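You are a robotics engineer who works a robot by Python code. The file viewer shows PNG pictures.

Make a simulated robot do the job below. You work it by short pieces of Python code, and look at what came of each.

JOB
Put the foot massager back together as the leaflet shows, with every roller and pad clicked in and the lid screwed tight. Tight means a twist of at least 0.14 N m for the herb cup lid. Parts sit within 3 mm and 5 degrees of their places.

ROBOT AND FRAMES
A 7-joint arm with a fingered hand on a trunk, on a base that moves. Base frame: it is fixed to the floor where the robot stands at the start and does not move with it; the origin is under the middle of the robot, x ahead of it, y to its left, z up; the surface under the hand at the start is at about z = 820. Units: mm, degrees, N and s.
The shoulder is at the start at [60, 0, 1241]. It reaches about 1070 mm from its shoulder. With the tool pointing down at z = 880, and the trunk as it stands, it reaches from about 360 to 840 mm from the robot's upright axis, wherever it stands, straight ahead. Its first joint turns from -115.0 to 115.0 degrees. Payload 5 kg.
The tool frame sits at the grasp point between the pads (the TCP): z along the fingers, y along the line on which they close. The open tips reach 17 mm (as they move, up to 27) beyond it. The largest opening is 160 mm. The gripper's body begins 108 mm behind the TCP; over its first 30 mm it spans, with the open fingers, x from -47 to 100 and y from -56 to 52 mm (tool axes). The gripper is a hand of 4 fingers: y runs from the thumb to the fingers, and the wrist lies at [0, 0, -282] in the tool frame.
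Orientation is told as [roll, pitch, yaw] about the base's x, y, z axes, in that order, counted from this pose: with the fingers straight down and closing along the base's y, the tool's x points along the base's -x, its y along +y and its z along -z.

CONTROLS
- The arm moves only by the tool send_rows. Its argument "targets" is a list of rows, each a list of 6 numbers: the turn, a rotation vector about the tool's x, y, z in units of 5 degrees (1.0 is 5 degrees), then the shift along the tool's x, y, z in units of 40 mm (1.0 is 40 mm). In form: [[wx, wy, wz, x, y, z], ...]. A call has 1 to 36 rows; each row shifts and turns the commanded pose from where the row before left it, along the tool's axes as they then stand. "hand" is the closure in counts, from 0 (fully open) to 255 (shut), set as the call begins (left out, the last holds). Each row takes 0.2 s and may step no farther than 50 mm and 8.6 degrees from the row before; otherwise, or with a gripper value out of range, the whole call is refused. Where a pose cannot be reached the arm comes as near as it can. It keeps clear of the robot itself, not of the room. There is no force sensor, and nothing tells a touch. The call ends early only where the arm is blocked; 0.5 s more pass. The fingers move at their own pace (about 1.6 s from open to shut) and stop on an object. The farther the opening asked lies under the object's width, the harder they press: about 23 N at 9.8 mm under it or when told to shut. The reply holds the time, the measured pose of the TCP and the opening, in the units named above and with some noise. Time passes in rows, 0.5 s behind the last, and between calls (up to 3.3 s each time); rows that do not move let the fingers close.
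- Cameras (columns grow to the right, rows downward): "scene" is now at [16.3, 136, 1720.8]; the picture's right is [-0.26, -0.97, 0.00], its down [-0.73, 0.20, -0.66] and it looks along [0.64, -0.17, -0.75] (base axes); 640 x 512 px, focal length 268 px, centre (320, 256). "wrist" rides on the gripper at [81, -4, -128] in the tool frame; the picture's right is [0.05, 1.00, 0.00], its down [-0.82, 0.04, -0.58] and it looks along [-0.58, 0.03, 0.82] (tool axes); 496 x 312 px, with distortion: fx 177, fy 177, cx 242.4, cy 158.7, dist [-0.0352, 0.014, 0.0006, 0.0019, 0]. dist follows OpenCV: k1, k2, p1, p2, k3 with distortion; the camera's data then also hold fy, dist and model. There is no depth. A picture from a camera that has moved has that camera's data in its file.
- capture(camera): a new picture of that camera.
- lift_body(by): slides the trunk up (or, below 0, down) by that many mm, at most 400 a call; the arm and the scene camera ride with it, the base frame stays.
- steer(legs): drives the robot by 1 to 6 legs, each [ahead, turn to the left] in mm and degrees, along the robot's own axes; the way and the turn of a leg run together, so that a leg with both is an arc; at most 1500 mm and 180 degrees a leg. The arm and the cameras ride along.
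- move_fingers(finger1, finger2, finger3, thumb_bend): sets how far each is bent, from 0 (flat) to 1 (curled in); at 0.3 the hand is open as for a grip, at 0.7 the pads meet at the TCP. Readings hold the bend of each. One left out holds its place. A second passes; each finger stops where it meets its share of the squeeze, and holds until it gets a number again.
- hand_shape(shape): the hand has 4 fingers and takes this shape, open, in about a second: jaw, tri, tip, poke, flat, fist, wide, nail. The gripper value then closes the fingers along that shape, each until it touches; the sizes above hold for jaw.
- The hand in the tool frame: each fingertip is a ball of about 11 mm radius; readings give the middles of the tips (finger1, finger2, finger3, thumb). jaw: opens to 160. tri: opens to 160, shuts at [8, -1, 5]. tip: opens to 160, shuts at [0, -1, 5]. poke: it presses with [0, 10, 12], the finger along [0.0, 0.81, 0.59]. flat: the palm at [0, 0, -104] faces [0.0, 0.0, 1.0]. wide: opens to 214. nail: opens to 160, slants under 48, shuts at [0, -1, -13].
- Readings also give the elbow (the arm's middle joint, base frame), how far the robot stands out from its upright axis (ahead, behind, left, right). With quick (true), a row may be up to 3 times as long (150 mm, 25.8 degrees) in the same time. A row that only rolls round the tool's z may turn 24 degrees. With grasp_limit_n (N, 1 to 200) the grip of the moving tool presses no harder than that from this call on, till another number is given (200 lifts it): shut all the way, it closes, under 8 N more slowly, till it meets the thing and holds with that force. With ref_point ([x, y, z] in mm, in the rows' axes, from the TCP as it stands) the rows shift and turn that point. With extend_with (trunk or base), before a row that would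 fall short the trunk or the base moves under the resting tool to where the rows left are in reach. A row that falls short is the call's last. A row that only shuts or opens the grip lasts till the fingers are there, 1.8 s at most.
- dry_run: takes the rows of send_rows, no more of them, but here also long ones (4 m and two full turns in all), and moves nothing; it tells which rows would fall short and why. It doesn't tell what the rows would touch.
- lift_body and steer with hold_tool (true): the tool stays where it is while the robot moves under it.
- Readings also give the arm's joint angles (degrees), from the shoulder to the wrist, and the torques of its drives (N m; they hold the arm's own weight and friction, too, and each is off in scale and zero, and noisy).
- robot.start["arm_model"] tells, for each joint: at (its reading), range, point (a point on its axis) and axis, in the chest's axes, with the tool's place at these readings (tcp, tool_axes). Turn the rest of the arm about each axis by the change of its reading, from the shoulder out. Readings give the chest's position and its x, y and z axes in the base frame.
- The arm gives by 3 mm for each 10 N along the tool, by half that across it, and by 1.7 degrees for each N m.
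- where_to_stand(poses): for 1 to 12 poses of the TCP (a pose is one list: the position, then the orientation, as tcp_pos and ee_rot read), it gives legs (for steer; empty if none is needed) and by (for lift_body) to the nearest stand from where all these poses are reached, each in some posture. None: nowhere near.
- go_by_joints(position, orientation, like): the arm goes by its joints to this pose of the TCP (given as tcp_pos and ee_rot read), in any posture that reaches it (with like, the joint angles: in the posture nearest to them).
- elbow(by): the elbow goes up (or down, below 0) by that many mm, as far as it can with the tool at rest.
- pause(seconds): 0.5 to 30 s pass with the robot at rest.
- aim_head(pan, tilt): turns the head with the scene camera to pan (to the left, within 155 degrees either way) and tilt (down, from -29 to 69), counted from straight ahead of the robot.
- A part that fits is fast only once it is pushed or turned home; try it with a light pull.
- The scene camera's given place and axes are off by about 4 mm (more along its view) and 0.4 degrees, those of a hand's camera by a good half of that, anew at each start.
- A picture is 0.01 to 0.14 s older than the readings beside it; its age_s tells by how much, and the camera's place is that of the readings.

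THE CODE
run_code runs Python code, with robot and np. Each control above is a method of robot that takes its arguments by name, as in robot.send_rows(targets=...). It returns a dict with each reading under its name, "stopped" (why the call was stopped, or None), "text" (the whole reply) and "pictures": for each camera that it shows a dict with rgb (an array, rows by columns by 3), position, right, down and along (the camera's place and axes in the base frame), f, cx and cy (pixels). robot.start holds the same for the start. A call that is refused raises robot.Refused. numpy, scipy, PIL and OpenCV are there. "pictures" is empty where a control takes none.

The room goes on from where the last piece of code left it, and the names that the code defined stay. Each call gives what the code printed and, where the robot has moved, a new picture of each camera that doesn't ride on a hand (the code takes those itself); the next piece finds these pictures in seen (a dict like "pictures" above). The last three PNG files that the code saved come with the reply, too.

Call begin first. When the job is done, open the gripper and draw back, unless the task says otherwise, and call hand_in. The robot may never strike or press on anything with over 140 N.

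Request:
begin()

```text
The code runs in /workdir/runs/start0.
t: 0.0
tcp_pos: [468.1, -95.0, 1105.2]
ee_rot: [0.0, -0.1, 0.1]
finger_gap: 160.2
shape: jaw
bend: [0.3, 0.3, 0.3, 0.3]
fingertips: [[30.0, 89.3, 7.0], [0.7, 90.0, 6.9], [-29.6, 90.3, 7.2], [-0.6, -92.5, 4.2]]
joint angles: [32.3, 9.3, 20.5, 122.7, -19.5, 56.8, -114.4]
joint torques: [0.19, -12.2, -0.23, -9.81, 0.07, 0.17, -0.17]
elbow: [149.3, -39.3, 1617.8]
trunk travel left (down, up): [-850.0, 140.0]
robot x, y, heading: [2.7, 1.6, -0.1]
stands out: [529.0, 302.0, 345.0, 345.0]
chest position: [0.0, -1.0, 1241.4]
chest axes: [[1.0, 0.0, 0.0], [0.0, 1.0, 0.0], [0.0, 0.0, 1.0]]
head pan, tilt: [-15.1, 48.7]
at 0 s; pictures: scene
```

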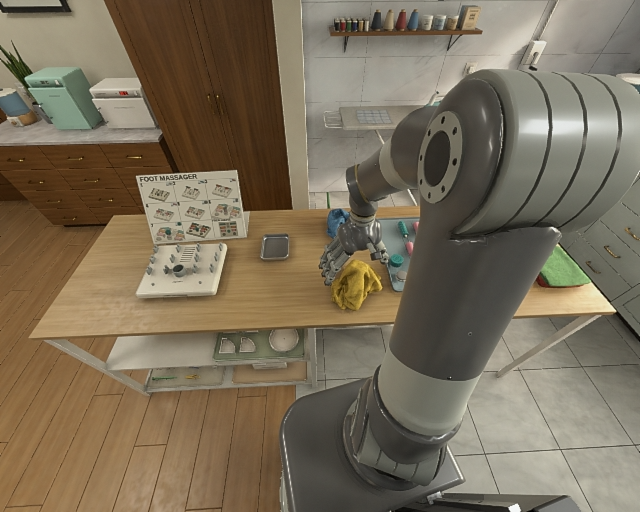

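```python
import os, time, json
print(robot.start.keys())
print(robot.start['arm_model'])
print({k:v for k,v in robot.start['pictures']['scene'].items() if k!='rgb'})
from PIL import Image
r=robot.capture(camera='wrist')
print(r['text'])
print({k:v for k,v in r['pictures']['wrist'].items() if k!='rgb'})
Image.fromarray(r['pictures']['wrist']['rgb']).resize((1488,936),Image.LANCZOS).save('w.png')
Image.fromarray(robot.start['pictures']['scene']['rgb']).crop((100,150,460,400)).resize((1440,1000),Image.LANCZOS).save('s.png')
print(os.listdir('.'), dir(robot))
```

```text
dict_keys(['stopped', 'text', 't', 'tcp_pos', 'ee_rot', 'finger_gap', 'shape', 'bend', 'fingertips', 'joint angles', 'joint torques', 'elbow', 'trunk travel left (down, up)', 'robot x, y, heading', 'stands out', 'chest position', 'chest axes', 'head pan, tilt', 'pictures', 'arm_model'])
{'at': [32.28, 9.32, 20.45, 122.66, -19.48, 56.85, -114.37], 'range': [[-112.0, 112.0], [-18.0, 155.0], [-147.0, 147.0], [2.0, 147.0], [-164.0, 164.0], [-164.0, 164.0], [-172.0, 172.0]], 'point': [[60.0, 0.0, -99.9], [60.0, 0.0, 0.1], [75.8, -10.1, 114.6], [151.2, -41.3, 375.9], [269.7, -63.6, 322.4], [467.9, -95.8, 145.9], [467.8, -95.8, 75.9]], 'axis': [[0.0, 0.0, -1.0], [0.5341, 0.8454, 0.0], [0.1368, -0.0865, 0.9868], [0.2089, 0.9763, 0.0566], [0.7414, -0.1203, -0.6602], [0.3572, 0.7888, -0.5002], [0.0, -0.0001, -1.0]], 'slides': [False, False, False, False, False, False, False], 'tcp': [467.8, -95.8, -135.8], 'tool_axes': [[-1.0, 0.0, 0.0], [0.0, 1.0, -0.0001], [0.0, -0.0001, -1.0]]}
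{'position': array([  16.3,  136. , 1720.8]), 'right': array([-0.2612, -0.9653,  0.    ]), 'down': array([-0.7252,  0.1962, -0.66  ]), 'along': array([ 0.6371, -0.1724, -0.7513]), 'f': 268.3, 'cx': 320.0, 'cy': 256.0, 'age_s': 0.027}
taken
{'position': array([ 386.5, -101.1, 1232.4]), 'right': array([-5.190e-02,  9.987e-01, -6.000e-04]), 'down': array([0.8159, 0.0428, 0.5765]), 'along': array([ 0.5758,  0.0293, -0.817 ]), 'f': 177.0, 'cx': 242.4, 'cy': 158.7, 'fy': 177.0, 'dist': array([-0.0352,  0.014 ,  0.0006,  0.0019,  0.    ]), 'model': 'radial', 'age_s': 0.026}
['now.json', '.link', '.new', '.mark', 's.png', 'w.png', '.shown', 'printed.txt', 'pics'] ['Refused', '__class__', '__delattr__', '__dict__', '__dir__', '__doc__', '__eq__', '__firstlineno__', '__format__', '__ge__', '__getattr__', '__getattribute__', '__getstate__', '__gt__', '__hash__', '__init__', '__init_subclass__', '__le__', '__lt__', '__module__', '__ne__', '__new__', '__reduce__', '__reduce_ex__', '__repr__', '__setattr__', '__sizeof__', '__static_attributes__', '__str__', '__subclasshook__', '__weakref__', '_answer', '_n', 'start']
at 0 s; pictures: w.png, s.png
```

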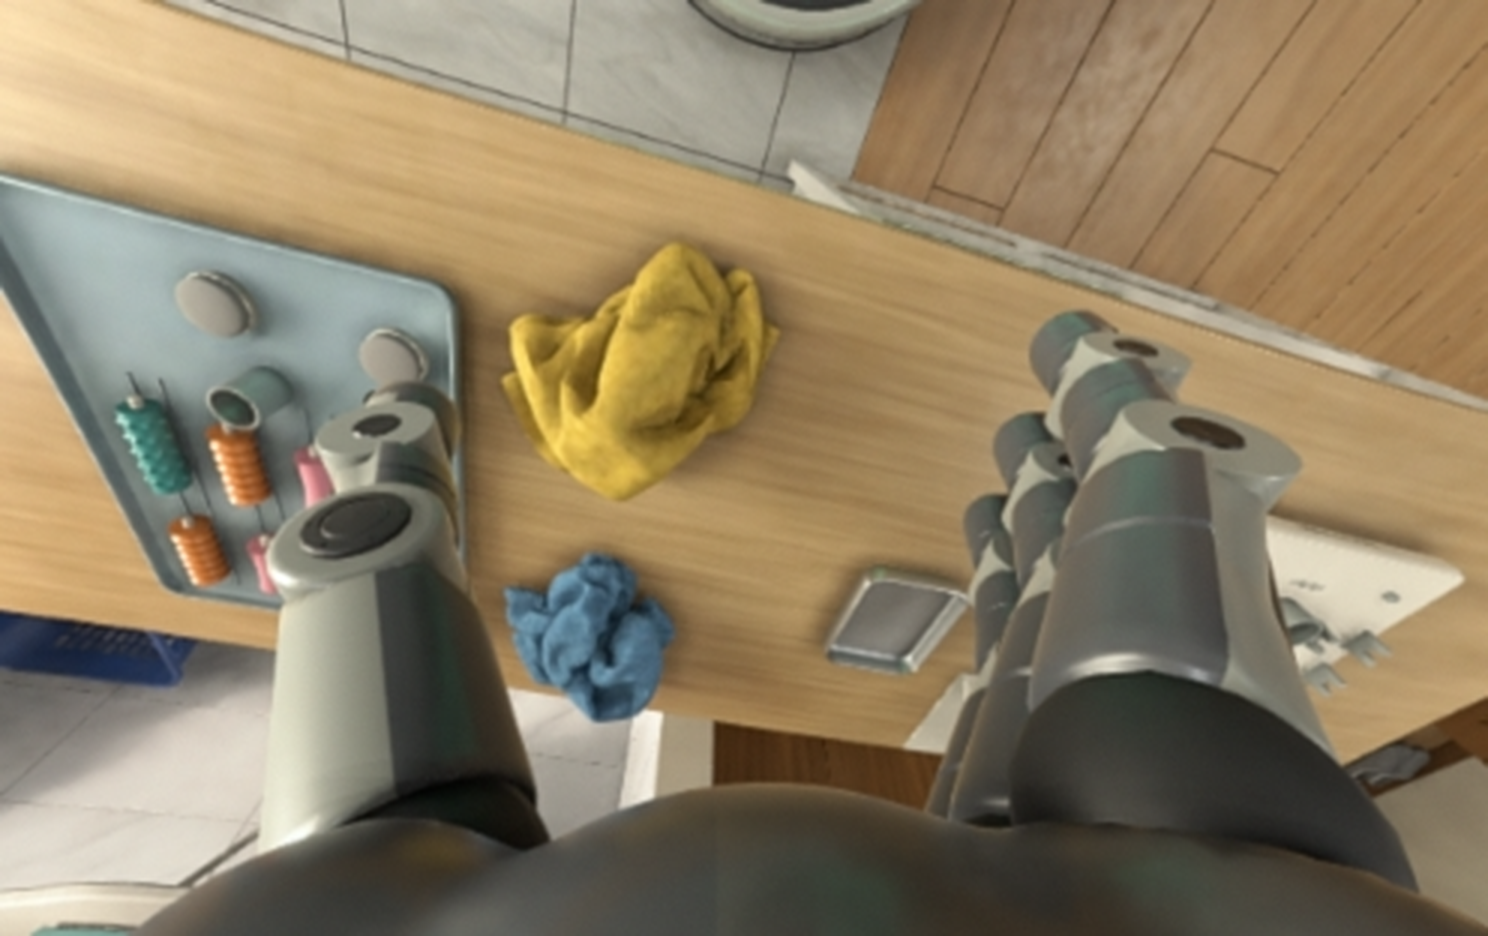

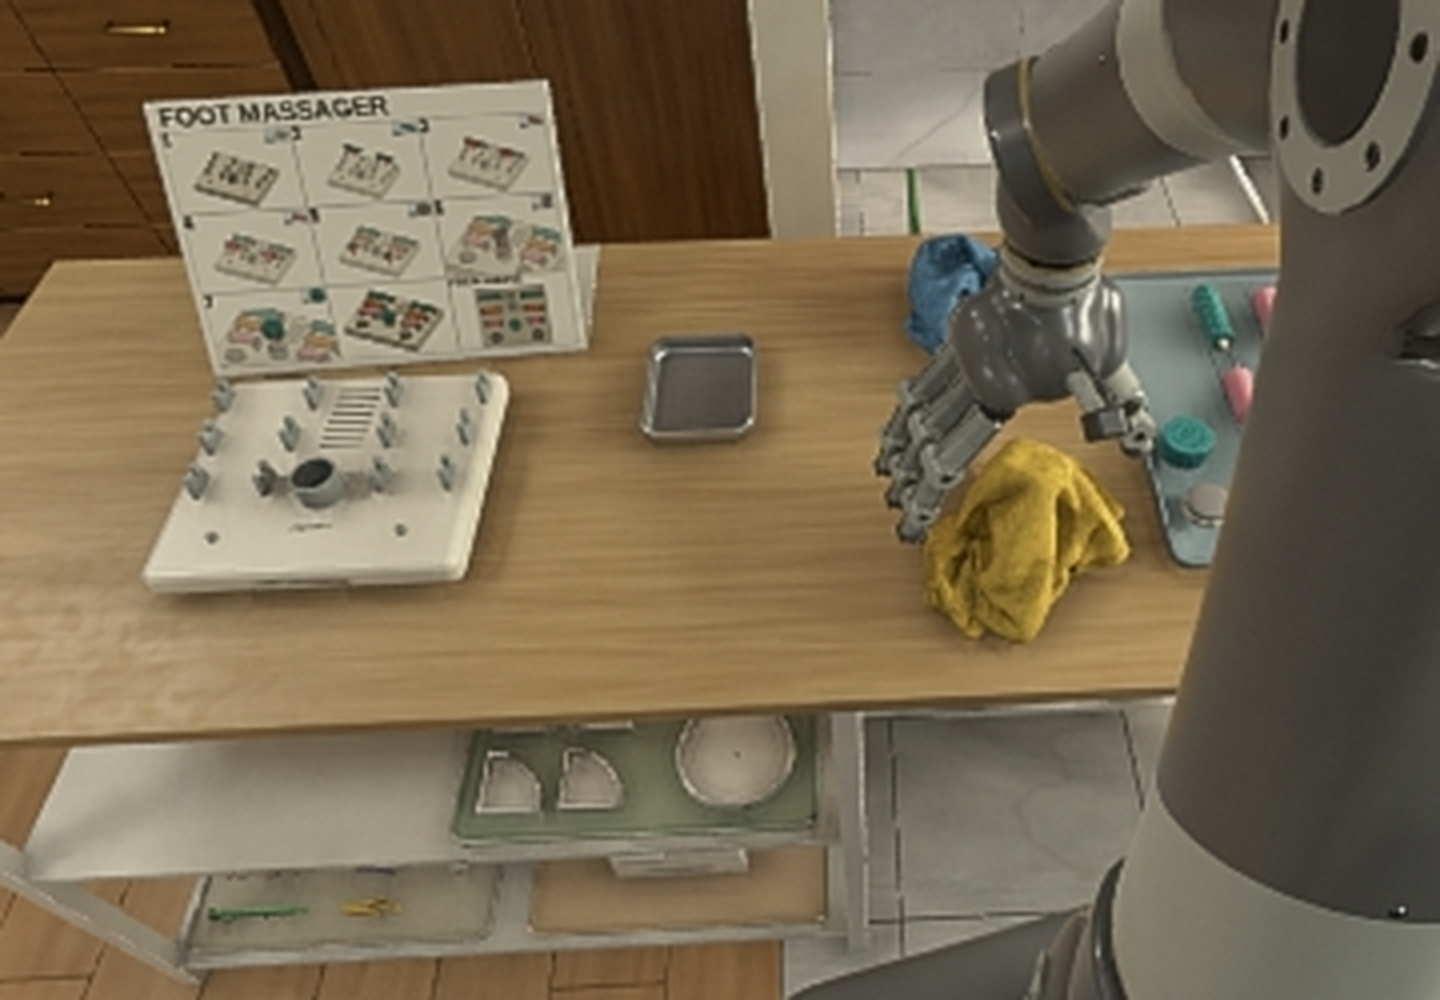

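```python
import cv2, pickle
from scipy.spatial.transform import Rotation as Rot
from PIL import ImageDraw
np.set_printoptions(precision=2,suppress=True,linewidth=160)
R0=np.diag([-1.,1,-1])
def rpy2R(e): return Rot.from_euler('xyz',e,degrees=True).as_matrix()@R0
def R2rpy(R): return Rot.from_matrix(R@R0).as_euler('xyz',degrees=True)
def camR(c):
    M=np.array([c['right'],c['down'],c['along']],float).T
    U,S,Vt=np.linalg.svd(M); return U@Vt
def ray(c,u,v):
    fy=c.get('fy',c['f'])
    K=np.array([[c['f'],0,c['cx']],[0,fy,c['cy']],[0,0,1]])
    d=np.array(c.get('dist',np.zeros(5)),float)
    p=cv2.undistortPoints(np.array([[[u,v]]],float),K,d)[0,0]
    r=camR(c)@np.array([p[0],p[1],1]); return r/np.linalg.norm(r)
def onz(c,u,v,z):
    r=ray(c,u,v); p=np.array(c['position']); return p+r*(z-p[2])/r[2]
def proj(c,P):
    P=np.atleast_2d(np.array(P,float))
    fy=c.get('fy',c['f'])
    K=np.array([[c['f'],0,c['cx']],[0,fy,c['cy']],[0,0,1]])
    d=np.array(c.get('dist',np.zeros(5)),float)
    X=(P-np.array(c['position']))@camR(c)
    return cv2.projectPoints(X,np.zeros(3),np.zeros(3),K,d)[0][:,0]
def tri(obs):
    A=np.zeros((3,3));b=np.zeros(3)
    for c,u,v in obs:
        r=ray(c,u,v);M=np.eye(3)-np.outer(r,r);A+=M;b+=M@np.array(c['position'])
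    P=np.linalg.solve(A,b)
    return P,[proj(c,P)[0]-np.array([u,v]) for c,u,v in obs]
s0=robot.start['pictures']['scene']
for n,(u,v) in dict(tabFL=(29,337),tabFR=(615,311),tabBL=(113,215),mFL=(136,297),mFR=(216,295),mBR=(227,245),mBL=(154,247),leafL=(154,245),leafR=(247,237),trayFL=(394,291),trayBL=(375,219),yel=(356,285),blue=(340,222),tin=(275,248)).items():
    print(n,onz(s0,u,v,820))
```

```text
tabFL [ 681.03 1020.94  820.  ]
tabFR [  220.78 -1076.7    820.  ]
tabBL [1331.18  887.15  820.  ]
mFL [761.97 685.26 820.  ]
mFR [689.24 380.87 820.  ]
mBR [958.31 327.75 820.  ]
mBL [1033.07  652.73  820.  ]
leafL [1046.7   654.42  820.  ]
leafR [987.38 233.62 820.  ]
trayFL [ 522.38 -308.32  820.  ]
trayBL [ 948.88 -406.09  820.  ]
yel [ 589.73 -171.39  820.  ]
blue [ 973.6  -227.23  820.  ]
tin [881.29 115.88 820.  ]
at 0 s; pictures: none, as the robot has not moved
```

```python
ims=[]
for pan,tilt in [(0,69),(90,60),(155,60),(-100,55)]:
    r=robot.aim_head(pan=pan,tilt=tilt)
    p=r['pictures'].get('scene') or robot.capture(camera='scene')['pictures']['scene']
    print(pan,tilt,p['position'],r['t'])
    ims.append(p)
look=ims
Image.fromarray(np.vstack([np.hstack([ims[0]['rgb'],ims[1]['rgb']]),np.hstack([ims[2]['rgb'],ims[3]['rgb']])])).save('a.png')
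r=robot.aim_head(pan=20,tilt=45)
print(r['text'])
```

```text
0 69 [  -3.5  156.6 1696.9] 1.2
90 60 [ -60.1  223.8 1706.3] 3.3
155 60 [-120.7  185.4 1706.3] 5.0
-100 55 [ -72.6   84.9 1712.3] 9.0
t: 11.4
tcp_pos: [468.1, -95.0, 1105.2]
ee_rot: [0.0, -0.1, 0.1]
finger_gap: 160.2
shape: jaw
bend: [0.3, 0.3, 0.3, 0.3]
fingertips: [[30.0, 89.3, 7.0], [0.7, 90.0, 6.9], [-29.6, 90.3, 7.2], [-0.6, -92.5, 4.2]]
joint angles: [32.3, 9.3, 20.5, 122.7, -19.5, 56.8, -114.4]
joint torques: [0.16, -11.77, -0.29, -9.02, 0.04, 0.1, -0.15]
elbow: [149.3, -39.3, 1617.8]
trunk travel left (down, up): [-850.0, 140.0]
robot x, y, heading: [2.7, 1.6, -0.1]
stands out: [529.0, 302.0, 345.0, 345.0]
chest position: [0.1, -1.0, 1241.4]
chest axes: [[1.0, 0.0, 0.0], [0.0, 1.0, 0.0], [0.0, 0.0, 1.0]]
head pan, tilt: [20.1, 45.0]
at 11 s; pictures: scene, a.png
```

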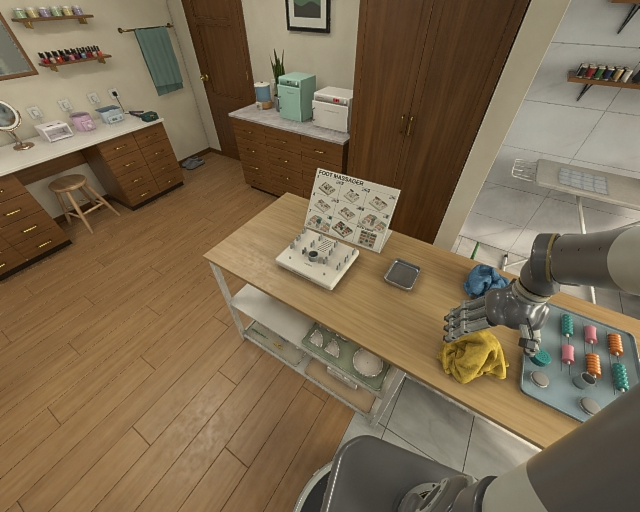

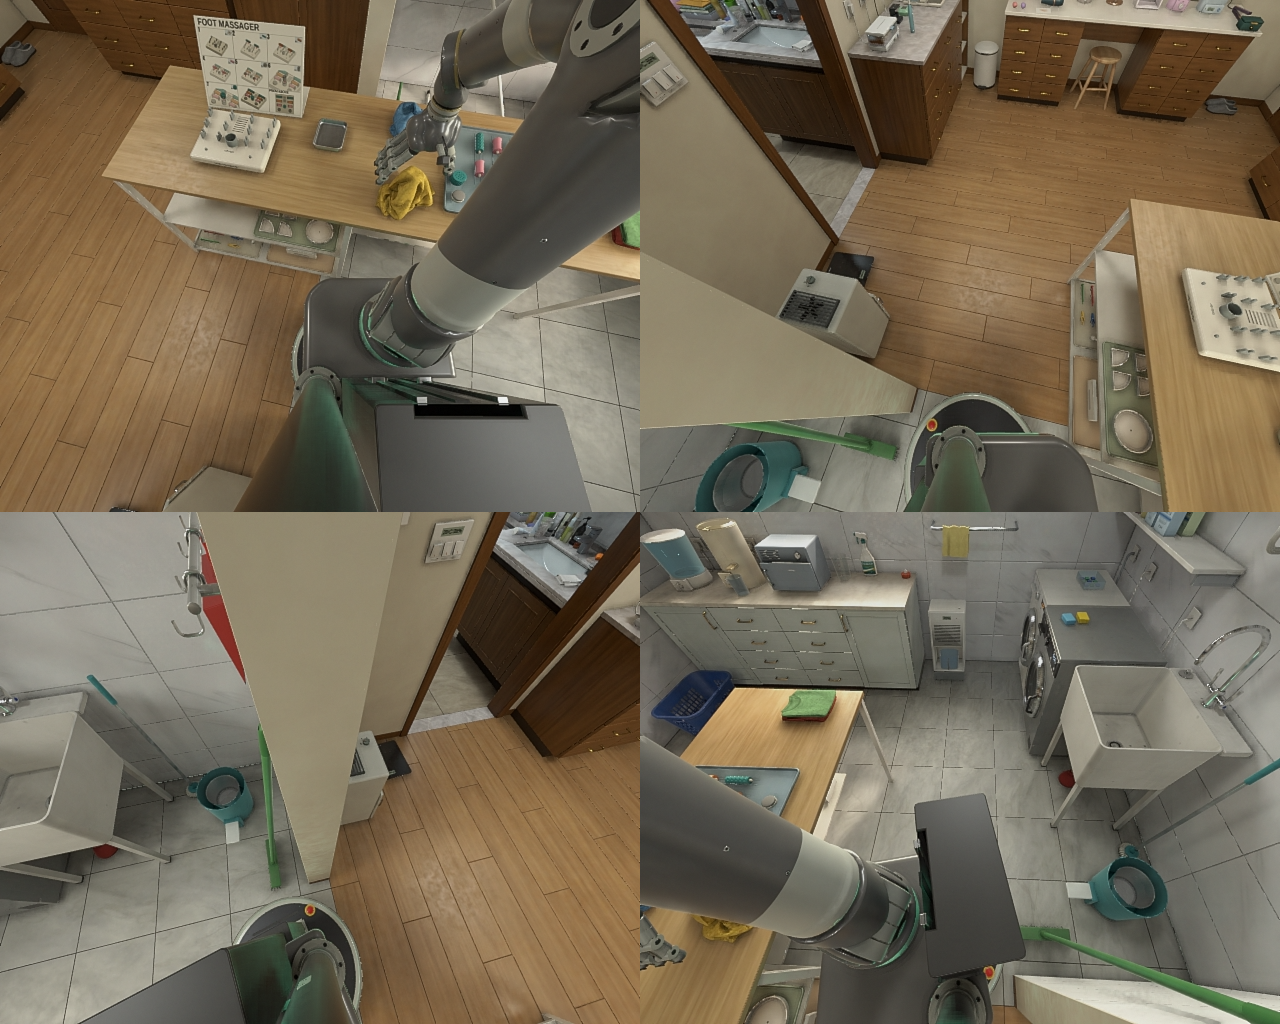

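```python
th=np.radians(-12.4); U=np.array([np.cos(th),np.sin(th),0]); V=np.array([-np.sin(th),np.cos(th),0])
def uv(P): return np.array([P@U,P@V,P[2]])
def pp(n,c,u,v,z): 
    P=onz(c,u,v,z); print(n,P,uv(P))
pp('wall1',look[2],310,370,0);pp('wall2',look[2],330,368,0);pp('mop',look[2],275,378,0);pp('mop2',look[2],272,330,0)
pp('wall1',look[1],270,412,0);pp('wall2',look[1],276,388,0);pp('mop',look[1],256,455,0)
pp('heater',look[1],236,357,0);pp('heater',look[1],248,318,0)
pp('shelf',look[1],428,425,0);pp('shelf',look[1],430,283,0)
pp('shelf',look[0],335,277,0);pp('shelf',look[0],195,250,0);pp('legR',look[0],513,316,0)
pp('legR',look[3],253,270,0)
for z in (200,300,400):
    pp('base',look[1],325,393,z);pp('base',look[1],265,470,z);pp('base',look[1],385,425,z)
ims=[Image.fromarray(l['rgb']).resize((1280,1024),Image.LANCZOS) for l in look]
ims[1].save('a.png');ims[3].save('b.png')
p=seen['scene']; Image.fromarray(p['rgb']).crop((480,280,640,440)).resize((960,960),Image.LANCZOS).save('c.png')
```

```text
wall1 [-333.83  221.43    0.  ] [-373.59  144.57    0.  ]
wall2 [-293.02  332.83    0.  ] [-357.65  262.14    0.  ]
mop [-381.94   19.78    0.  ] [-377.28  -62.7     0.  ]
mop2 [-651.21  100.97    0.  ] [-657.7   -41.22    0.  ]
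wall1 [-334.99  216.99    0.  ] [-373.77  139.99    0.  ]
wall2 [-311.89  335.67    0.  ] [-376.69  260.87    0.  ]
mop [-388.93   25.76    0.  ] [-385.39  -58.36    0.  ]
heater [-567.16  503.46    0.  ] [-662.04  369.92    0.  ]
heater [-527.23  743.12    0.  ] [-674.5   612.57    0.  ]
shelf [521.59 157.66   0.  ] [475.57 265.99   0.  ]
shelf [702.01 992.17   0.  ] [ 472.58 1119.77    0.  ]
shelf [510.15  57.95   0.  ] [485.81 166.14   0.  ]
shelf [ 702.37 1012.93    0.  ] [ 468.47 1140.12    0.  ]
legR [  256.94 -1048.49     0.  ] [ 476.1  -968.86    0.  ]
legR [  237.9 -1053.5     0. ] [ 458.58 -977.83    0.  ]
base [-35.18 300.39 200.  ] [-98.86 285.83 200.  ]
base [-303.94   -4.8   200.  ] [-295.82  -69.96  200.  ]
base [248.99 165.13 200.  ] [207.72 214.74 200.  ]
base [-36.83 295.31 300.  ] [-99.39 280.51 300.  ]
base [-287.75   10.38  300.  ] [-283.27  -51.66  300.  ]
base [228.47 169.02 300.  ] [186.84 214.14 300.  ]
base [-38.49 290.22 400.  ] [-99.91 275.19 400.  ]
base [-271.57   25.55  400.  ] [-270.72  -33.36  400.  ]
base [207.95 172.92 400.  ] [165.97 213.54 400.  ]
at 11 s; pictures: a.png, b.png, c.png
```

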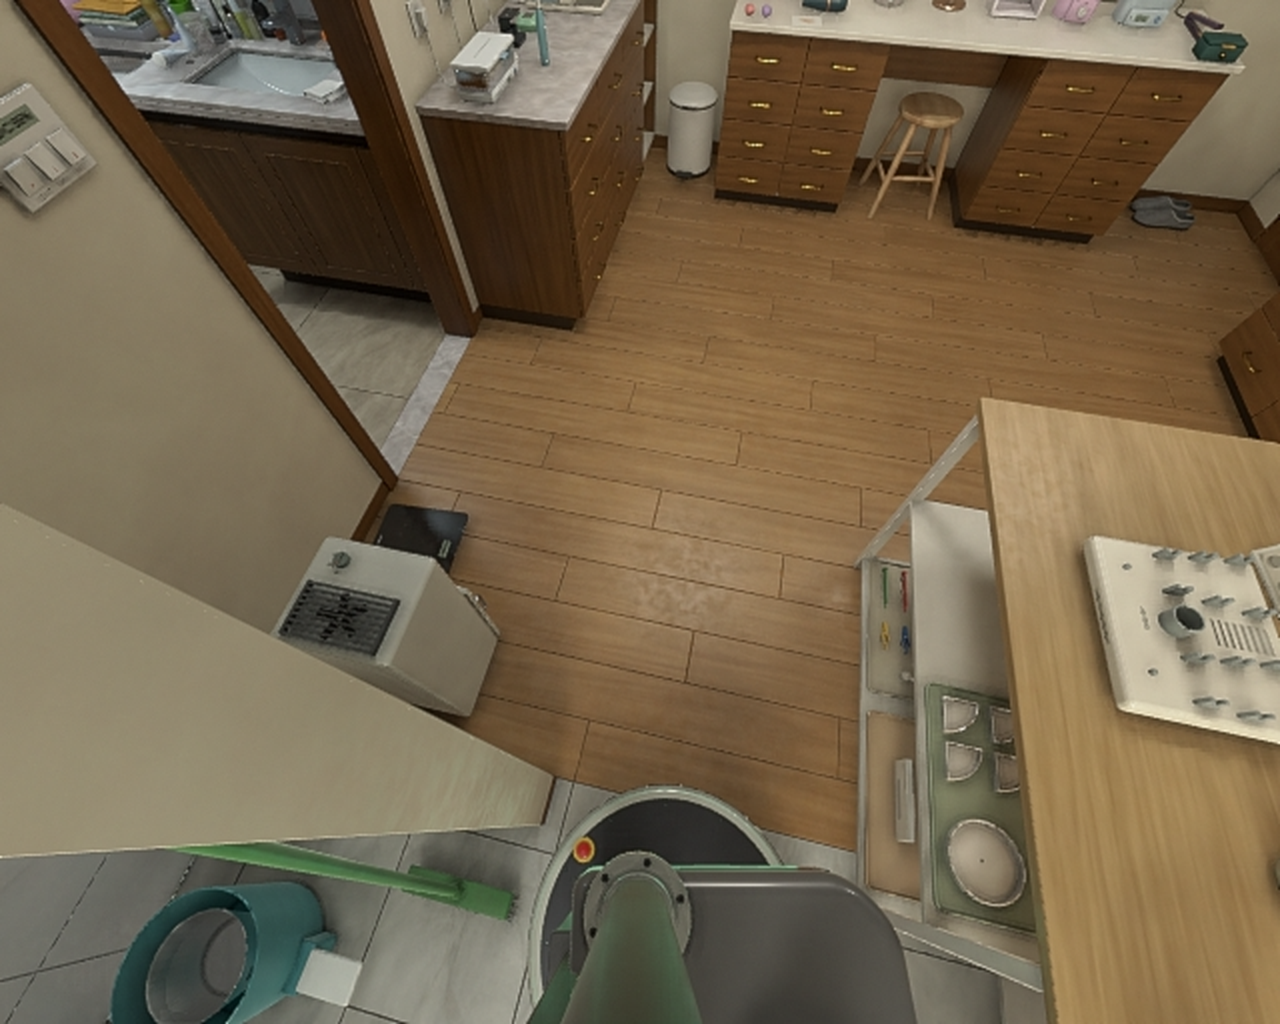

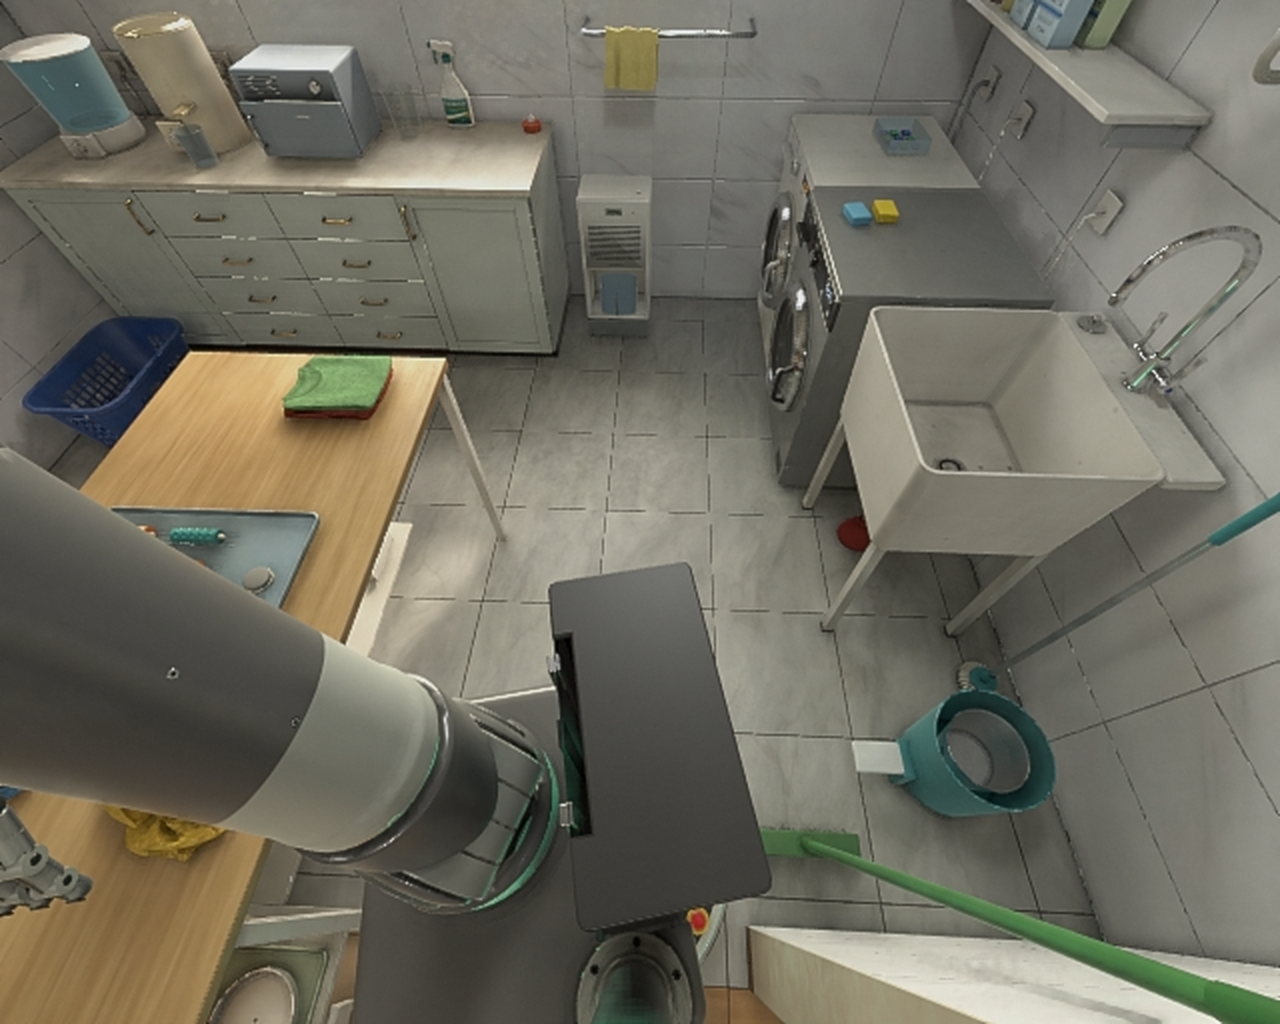

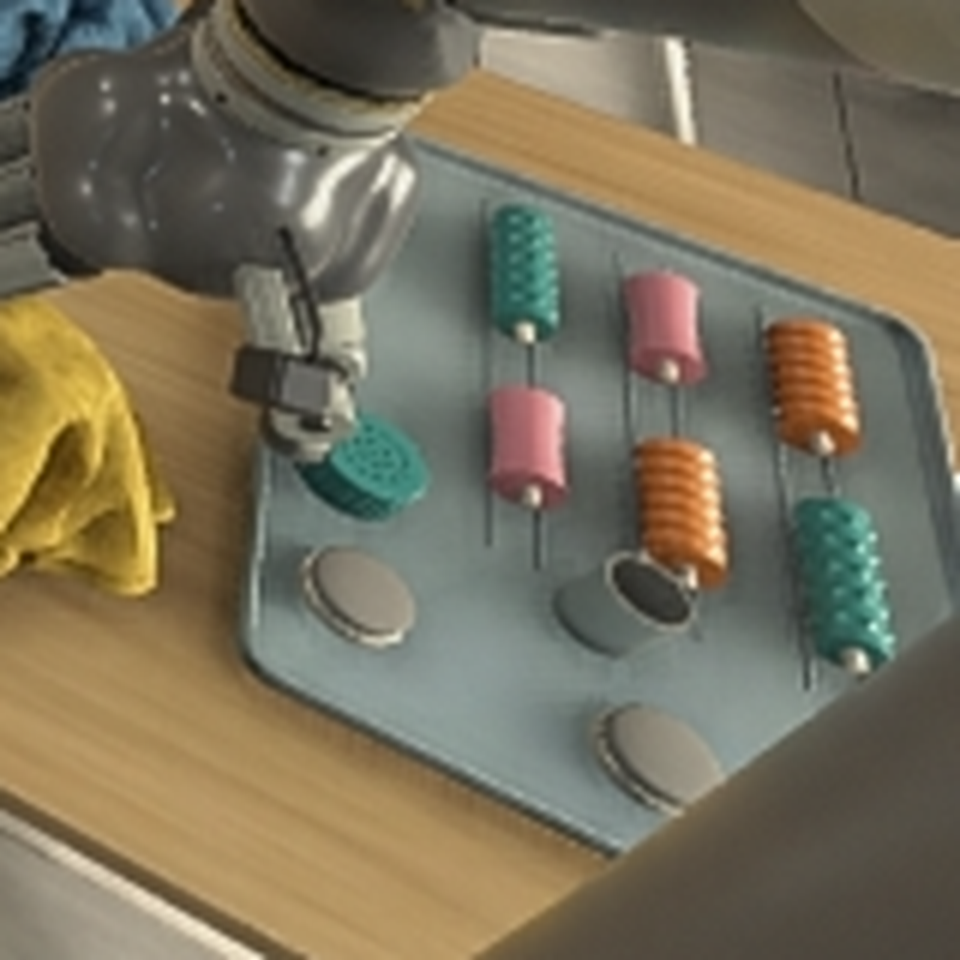

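```python
p=seen['scene']
for n,(a,b,z) in dict(tealA=(525,270,840),pinkA=(665,320,840),orA=(812,385,840),pinkB=(530,445,840),orB=(683,510,840),tealB=(845,580,840),lid=(375,460,845),padA=(360,590,840),padB=(660,750,840),cup=(652,590,870)).items():
    pp(n,p,480+a/6-0.5,280+b/6-0.5,z)
S={}
def upd(r):
    S.update(r); return r
upd(r)
def curpose(): return np.array(S['tcp_pos'],float), rpy2R(S['ee_rot'])
def mkrows(p0,Ra,p1,Rb,step=40.,astep=7.,n=None):
    rv=Rot.from_matrix(Ra.T@Rb).as_rotvec()
    d=np.linalg.norm(p1-p0)
    if n is None: n=int(max(1,np.ceil(d/step-1e-9),np.ceil(np.degrees(np.linalg.norm(rv))/astep-1e-9)))
    rows=[];R=Ra.copy()
    for i in range(n):
        sh=R.T@((p1-p0)/n)
        rows.append(list(np.degrees(rv)/n/5)+list(sh/40))
        R=R@Rot.from_rotvec(rv/n).as_matrix()
    return rows
p0,Ra=curpose()
for tgt,e in [((650,-400,1000),(0,0,-12)),((700,-500,900),(0,0,-12)),((800,-500,860),(0,0,-12))]:
    rows=mkrows(p0,Ra,np.array(tgt,float),rpy2R(e))
    print(robot.dry_run(targets=rows)['text'])
print(robot.where_to_stand(poses=[[800,-500,860,0,0,-12]])['text'])
print(robot.where_to_stand(poses=[[700,-600,860,0,0,-12],[900,600,900,0,0,-12]])['text'])
```

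```text
tealA [ 826.01 -497.67  840.  ] [ 913.61 -308.69  840.  ]
pinkA [ 815.48 -568.09  840.  ] [ 918.45 -379.73  840.  ]
orA [ 795.48 -635.43  840.  ] [ 913.38 -449.79  840.  ]
pinkB [ 696.23 -470.23  840.  ] [ 780.97 -309.76  840.  ]
orB [ 681.91 -539.79  840.  ] [ 781.91 -380.76  840.  ]
tealB [ 666.86 -608.95  840.  ] [ 782.07 -451.55  840.  ]
lid [ 652.22 -382.15  845.  ] [ 719.06 -233.18  845.  ]
padA [ 571.39 -363.07  840.  ] [ 636.02 -231.91  840.  ]
padB [ 534.31 -488.66  840.  ] [ 626.78 -362.52  840.  ]
cup [ 604.48 -486.33  870.  ] [ 694.81 -345.18  870.  ]
every row is in reach
fingertips at the last pose, as now bent (base frame): [[638.0, -307.0, 993.0], [668.0, -313.0, 993.0], [697.0, -319.0, 993.0], [630.0, -491.0, 996.0]]
would fall short: row 13 (row 13: the arm is stretched; short by 35.0 mm and 1.0 degrees; no clear posture reaches the last pose from here; it does with the base 200.0 mm ahead and 0.0 to the left; it does with the tool turned by [-6.0, -29.0, 0.0] degrees about the base axes; with extend_with the robot looks for a place from which the rows are in reach)
fingertips at the last pose, as now bent (base frame): [[688.0, -407.0, 893.0], [718.0, -413.0, 892.0], [747.0, -419.0, 892.0], [680.0, -591.0, 896.0]]
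would fall short: row 12, 13, 14, 15 (row 12: the arm is stretched; short by 12.0 mm and 0.0 degrees; no clear posture reaches the last pose from here; it does with the base 300.0 mm ahead and 0.0 to the left; with extend_with the robot looks for a place from which the rows are in reach)
fingertips at the last pose, as now bent (base frame): [[788.0, -407.0, 852.0], [817.0, -413.0, 852.0], [847.0, -420.0, 852.0], [779.0, -591.0, 855.0]]
legs: [[0.0, -45.0], [318.2, 0.0], [0.0, 45.0]]
by: 0.0
legs: None
by: None
at 11 s; pictures: scene
```

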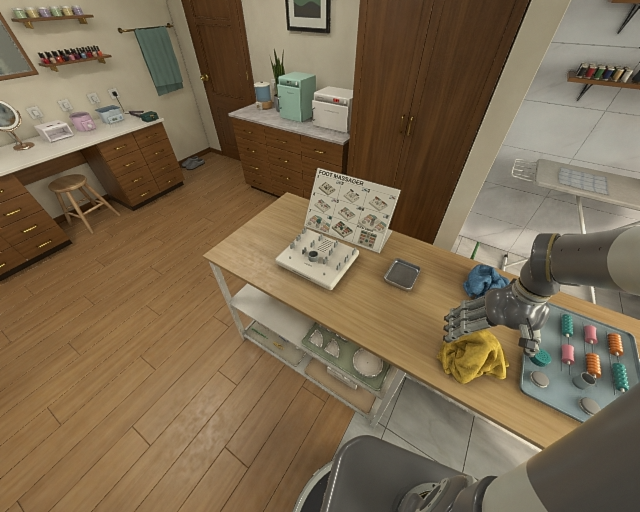

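```python
def brief(r):
    upd(r)
    x,y,h=r['robot x, y, heading']
    print('t',r['t'],'tcp',r['tcp_pos'],'rot',r['ee_rot'],'gap',r['finger_gap'],'base',r['robot x, y, heading'],'uv',uv(np.array([x,y,0]))[:2],'stop',r['stopped'])
r=robot.steer(legs=[[40,0]]);brief(r)
r=robot.steer(legs=[[0,77.7]]);brief(r)
print(r['text'])
r=robot.aim_head(pan=0,tilt=60);brief(r)
```

```text
t 12.7 tcp [507.7, -95.1, 1106.2] rot [0.0, -0.1, 0.1] gap 160.2 base [42.3, -3.2, -0.0] uv [42.    5.96] stop None
t 16.4 tcp [235.7, 435.8, 1105.1] rot [0.0, 0.0, 77.4] gap 160.2 base [37.1, 0.7, 77.6] uv [36.08  8.65] stop None
t: 16.4
tcp_pos: [235.7, 435.8, 1105.1]
ee_rot: [0.0, 0.0, 77.4]
finger_gap: 160.2
shape: jaw
bend: [0.3, 0.3, 0.3, 0.3]
fingertips: [[29.9, 90.0, 6.7], [0.0, 89.9, 6.1], [-29.9, 90.4, 5.4], [-0.6, -92.5, 4.2]]
joint angles: [32.2, 9.3, 20.4, 122.6, -19.5, 57.0, -114.3]
joint torques: [0.6, -11.85, -0.65, -9.21, 0.15, 0.09, -0.2]
elbow: [112.3, 139.6, 1617.2]
trunk travel left (down, up): [-850.0, 140.0]
robot x, y, heading: [37.1, 0.7, 77.6]
stands out: [529.0, 302.0, 345.0, 345.0]
chest position: [40.9, 0.4, 1241.1]
chest axes: [[0.2175, 0.9761, 0.0], [-0.9761, 0.2175, 0.0001], [0.0001, 0.0, 1.0]]
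head pan, tilt: [20.1, 45.0]
t 17.7 tcp [236.1, 435.6, 1105.1] rot [0.0, 0.0, 77.4] gap 160.2 base [37.1, 0.7, 77.6] uv [36.08  8.65] stop None
at 18 s; pictures: scene
```

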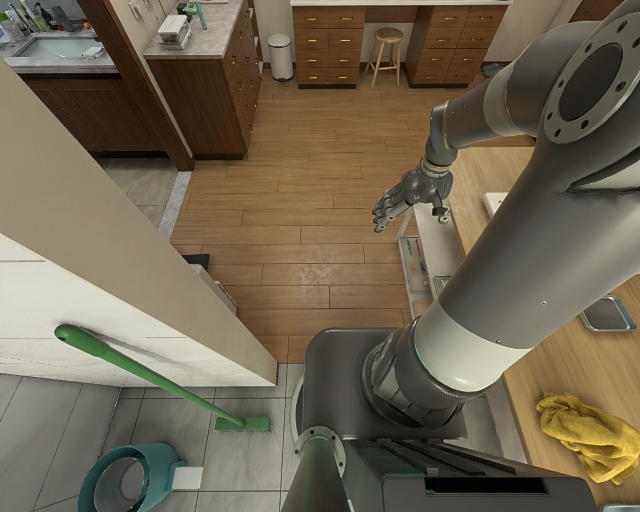

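```python
def brief(r):
    upd(r)
    c=np.array(r['chest position']); h=np.degrees(np.arctan2(r['chest axes'][1][0],r['chest axes'][0][0]))
    print('t',r['t'],'tcp',r['tcp_pos'],'tcpuv',uv(np.array(r['tcp_pos']))[:2],'rot',r['ee_rot'],'gap',r['finger_gap'],'chest uv',uv(c),'head',r['robot x, y, heading'][2],'stop',r['stopped'])
r=robot.steer(legs=[[670,0]]);brief(r)
r=robot.steer(legs=[[0,-90]]);brief(r)
r=robot.aim_head(pan=-5,tilt=45);brief(r)
```

```text
t 21.4 tcp [383.0, 1087.8, 1105.0] tcpuv [ 140.48 1144.67] rot [0.1, 0.0, 77.3] gap 160.2 chest uv [  42.02  676.91 1241.7 ] head 77.2 stop None
t 25.5 tcp [625.5, 463.3, 1105.5] tcpuv [511.42 586.81] rot [0.0, 0.0, -11.8] gap 160.2 chest uv [  42.13  677.35 1241.7 ] head -11.5 stop None
t 26.7 tcp [625.6, 463.8, 1105.5] tcpuv [511.41 587.32] rot [0.0, 0.0, -11.8] gap 160.2 chest uv [  42.03  677.33 1241.7 ] head -11.5 stop None
at 27 s; pictures: scene
```

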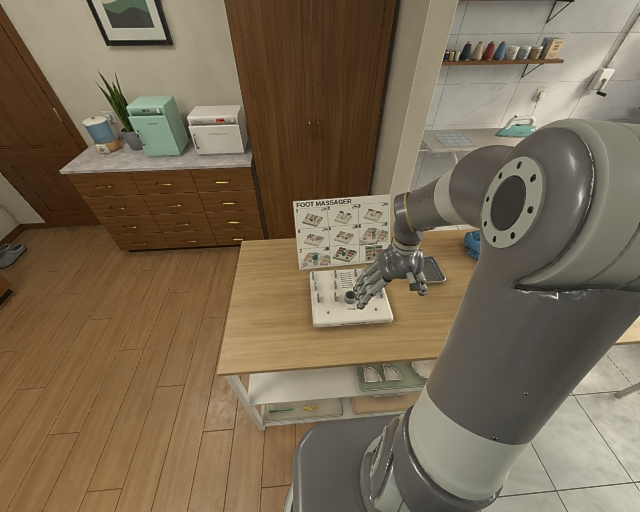

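```python
s1=seen['scene']
for n,a,b in [('TL',(136,175.5),(292.5,201)),('TR',(236.5,170),(390,194)),('BL',(154,244),(299,270)),('mFL',(136,294),(313,324)),('mFR',(216,293),(393,319))]:
    P,e=tri([(s0,*a),(s1,*b)]);print(n,P,uv(P),e)
def crop(c,box,sc=4,name='a.png',grid=None):
    im=Image.fromarray(c['rgb']).crop(box); im=im.resize((int(im.width*sc),int(im.height*sc)),Image.BICUBIC)
    im.save(name); return im
crop(s1,(270,180,460,340),6)
r=robot.capture(camera='wrist'); w=r['pictures']['wrist']
Image.fromarray(w['rgb'][::-1,::-1]).resize((1488,936),Image.LANCZOS).save('w.png')
```

```text
TL [1193.96  626.33 1091.52] [1031.62  868.11 1091.52] [array([-0.03, -0.21]), array([-0.  ,  0.21])]
TR [1119.01  211.41 1095.57] [1047.51  446.76 1095.57] [array([-0.01, -0.15]), array([-0.01,  0.15])]
BL [1042.17  649.93  829.13] [878.3  858.56 829.13] [array([-0.01,  0.13]), array([ 0.  , -0.14])]
mFL [746.9  667.28 853.29] [586.19 812.1  853.29] [array([-0.08,  0.45]), array([ 0.02, -0.48])]
mFR [681.35 373.62 845.51] [585.23 511.22 845.51] [array([ 0.04, -0.37]), array([0.01, 0.39])]
at 27 s; pictures: a.png, w.png
```

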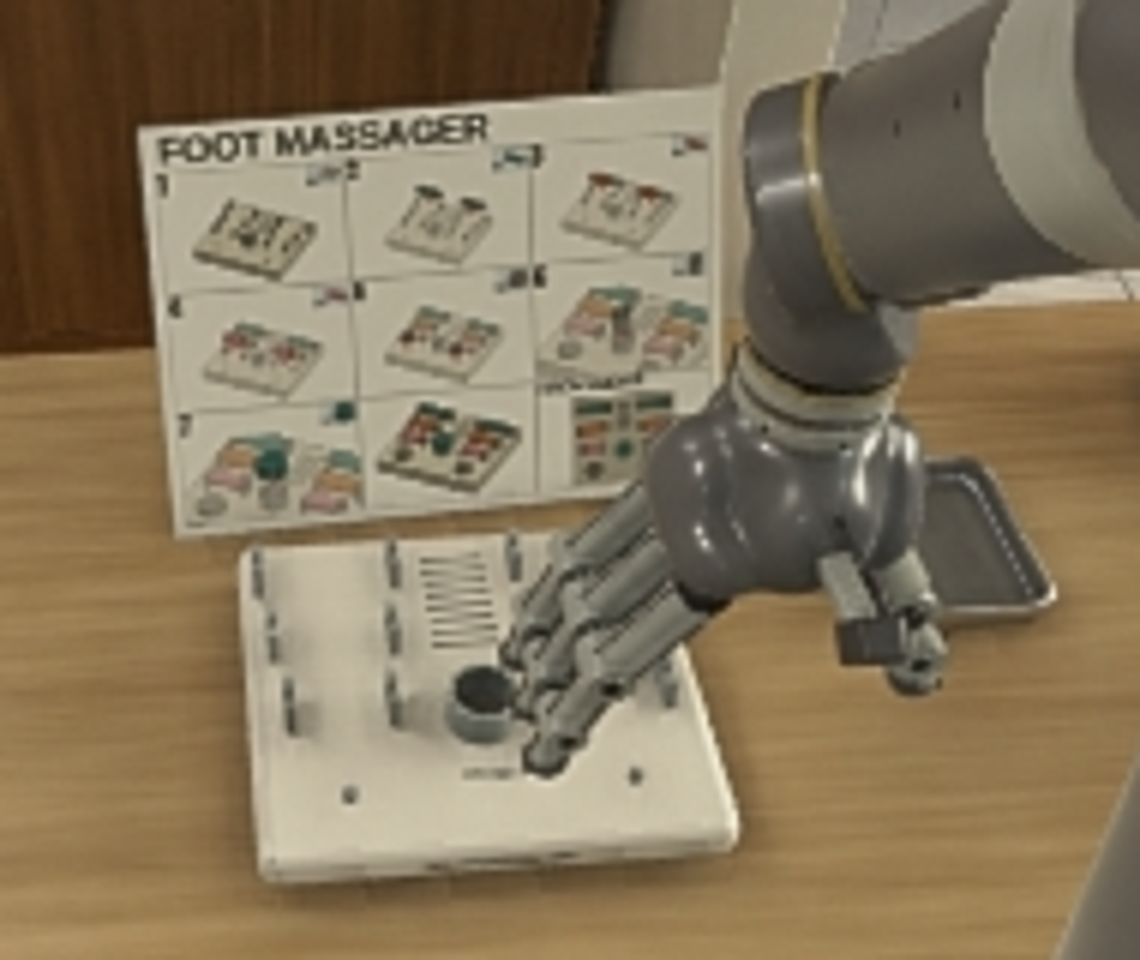

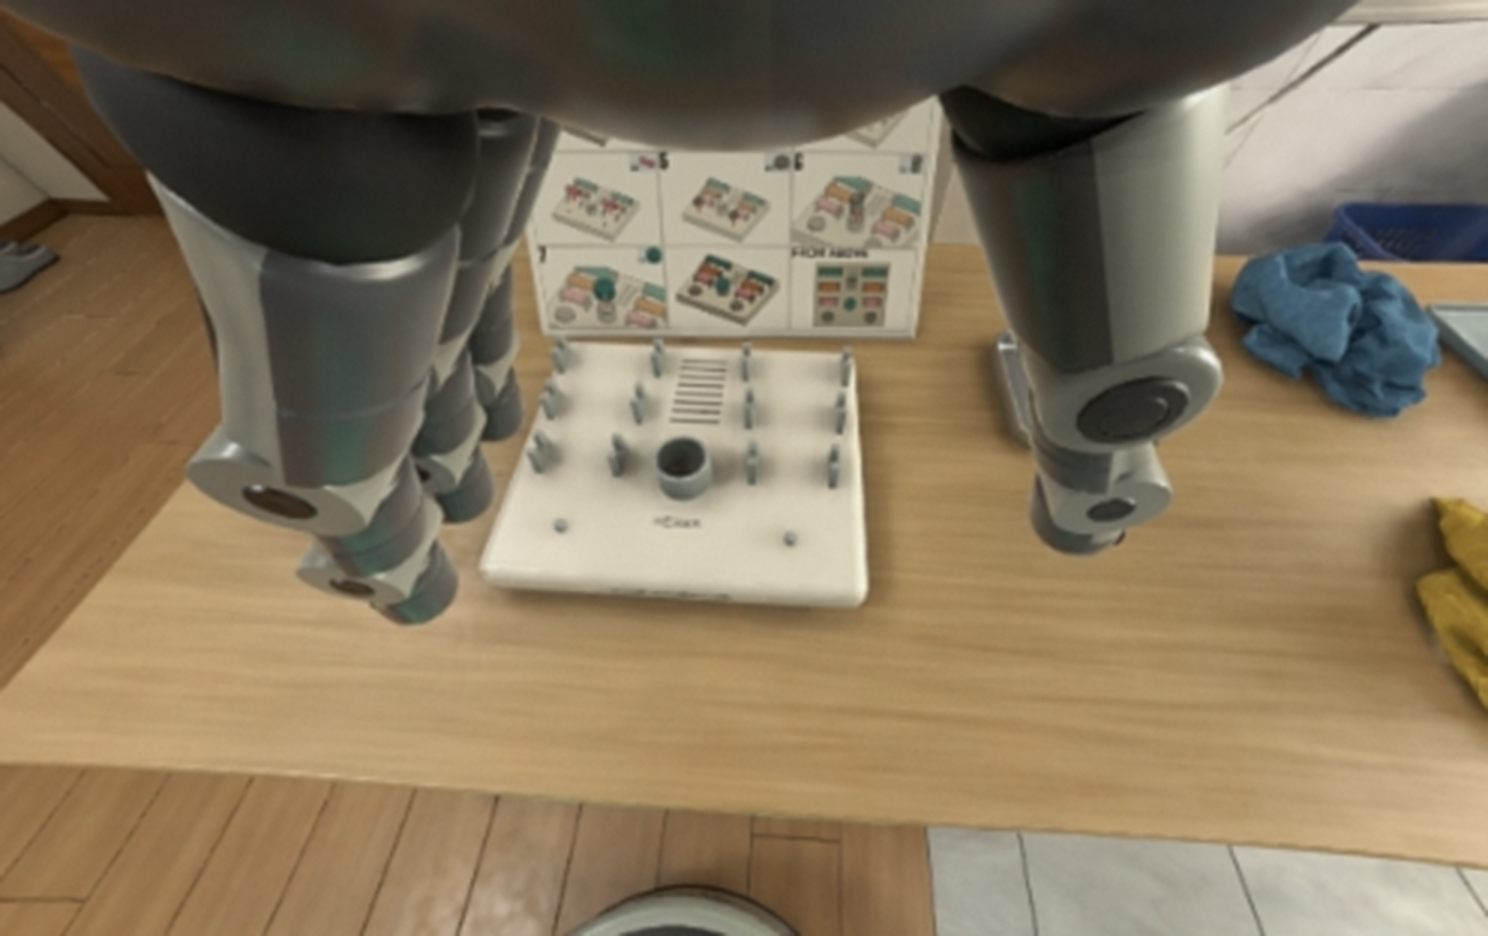

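```python
RT=np.array([U,V,[0,0,1]]).T   # table frame -> base frame
def W(p): return RT@np.array(p,float)
def TR(yaw=0,pitch=0,roll=0): return RT@rpy2R([roll,pitch,yaw])
def send(rows,**k):
    r=None
    for i in range(0,len(rows),36):
        r=robot.send_rows(targets=[[float(x) for x in q] for q in rows[i:i+36]],**k); upd(r)
        if r['stopped']: print('STOPPED',r['stopped']); break
    return r
def goto(p,R=None,step=40.,astep=7.,check=True,quiet=False,**k):
    p0,Ra=curpose()
    if R is None: R=Ra
    rows=mkrows(p0,Ra,W(p),R,step,astep)
    if check:
        d=robot.dry_run(targets=[[float(x) for x in q] for q in rows[:36]])['text']
        if not d.startswith('every row'): 
            print(d); raise RuntimeError('unreachable')
    r=send(rows,**k)
    if not quiet: brief(r)
    return r
def wcap(name=None,sc=3):
    w=robot.capture(camera='wrist')['pictures']['wrist']
    if name: Image.fromarray(w['rgb'][::-1,::-1]).resize((496*sc,312*sc),Image.BICUBIC).save(name)
    return w
r=robot.steer(legs=[[80,0]]);brief(r)
# camera 260 mm from the middle of the leaflet
n=np.array([-np.cos(np.radians(30)),0,0.5]); C=np.array([960,655,965.])
R=TR(0,-35); CAM=np.array([81,-4,-128.])
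pt=C+n*290-RT.T@R@CAM
print(pt,RT.T@R)
r=goto(pt,R)
w=wcap('w.png')
print(uv(w['position']))
```

```text
t 28.2 tcp [702.5, 445.7, 1104.6] tcpuv [590.4  586.15] rot [0.0, 0.0, -11.8] gap 160.2 chest uv [ 120.23  677.93 1239.8 ] head -11.7 stop None
[ 848.62  659.   1051.61] [[-0.82 -0.    0.57]
 [ 0.    1.   -0.  ]
 [-0.57  0.   -0.82]]
t 30.0 tcp [971.4, 461.6, 1052.1] tcpuv [849.62 659.43] rot [0.3, -34.8, -12.7] gap 160.2 chest uv [ 120.47  677.78 1239.9 ] head -11.7 stop None
[ 709.69  656.   1110.8 ]
at 30 s; pictures: scene, w.png
```

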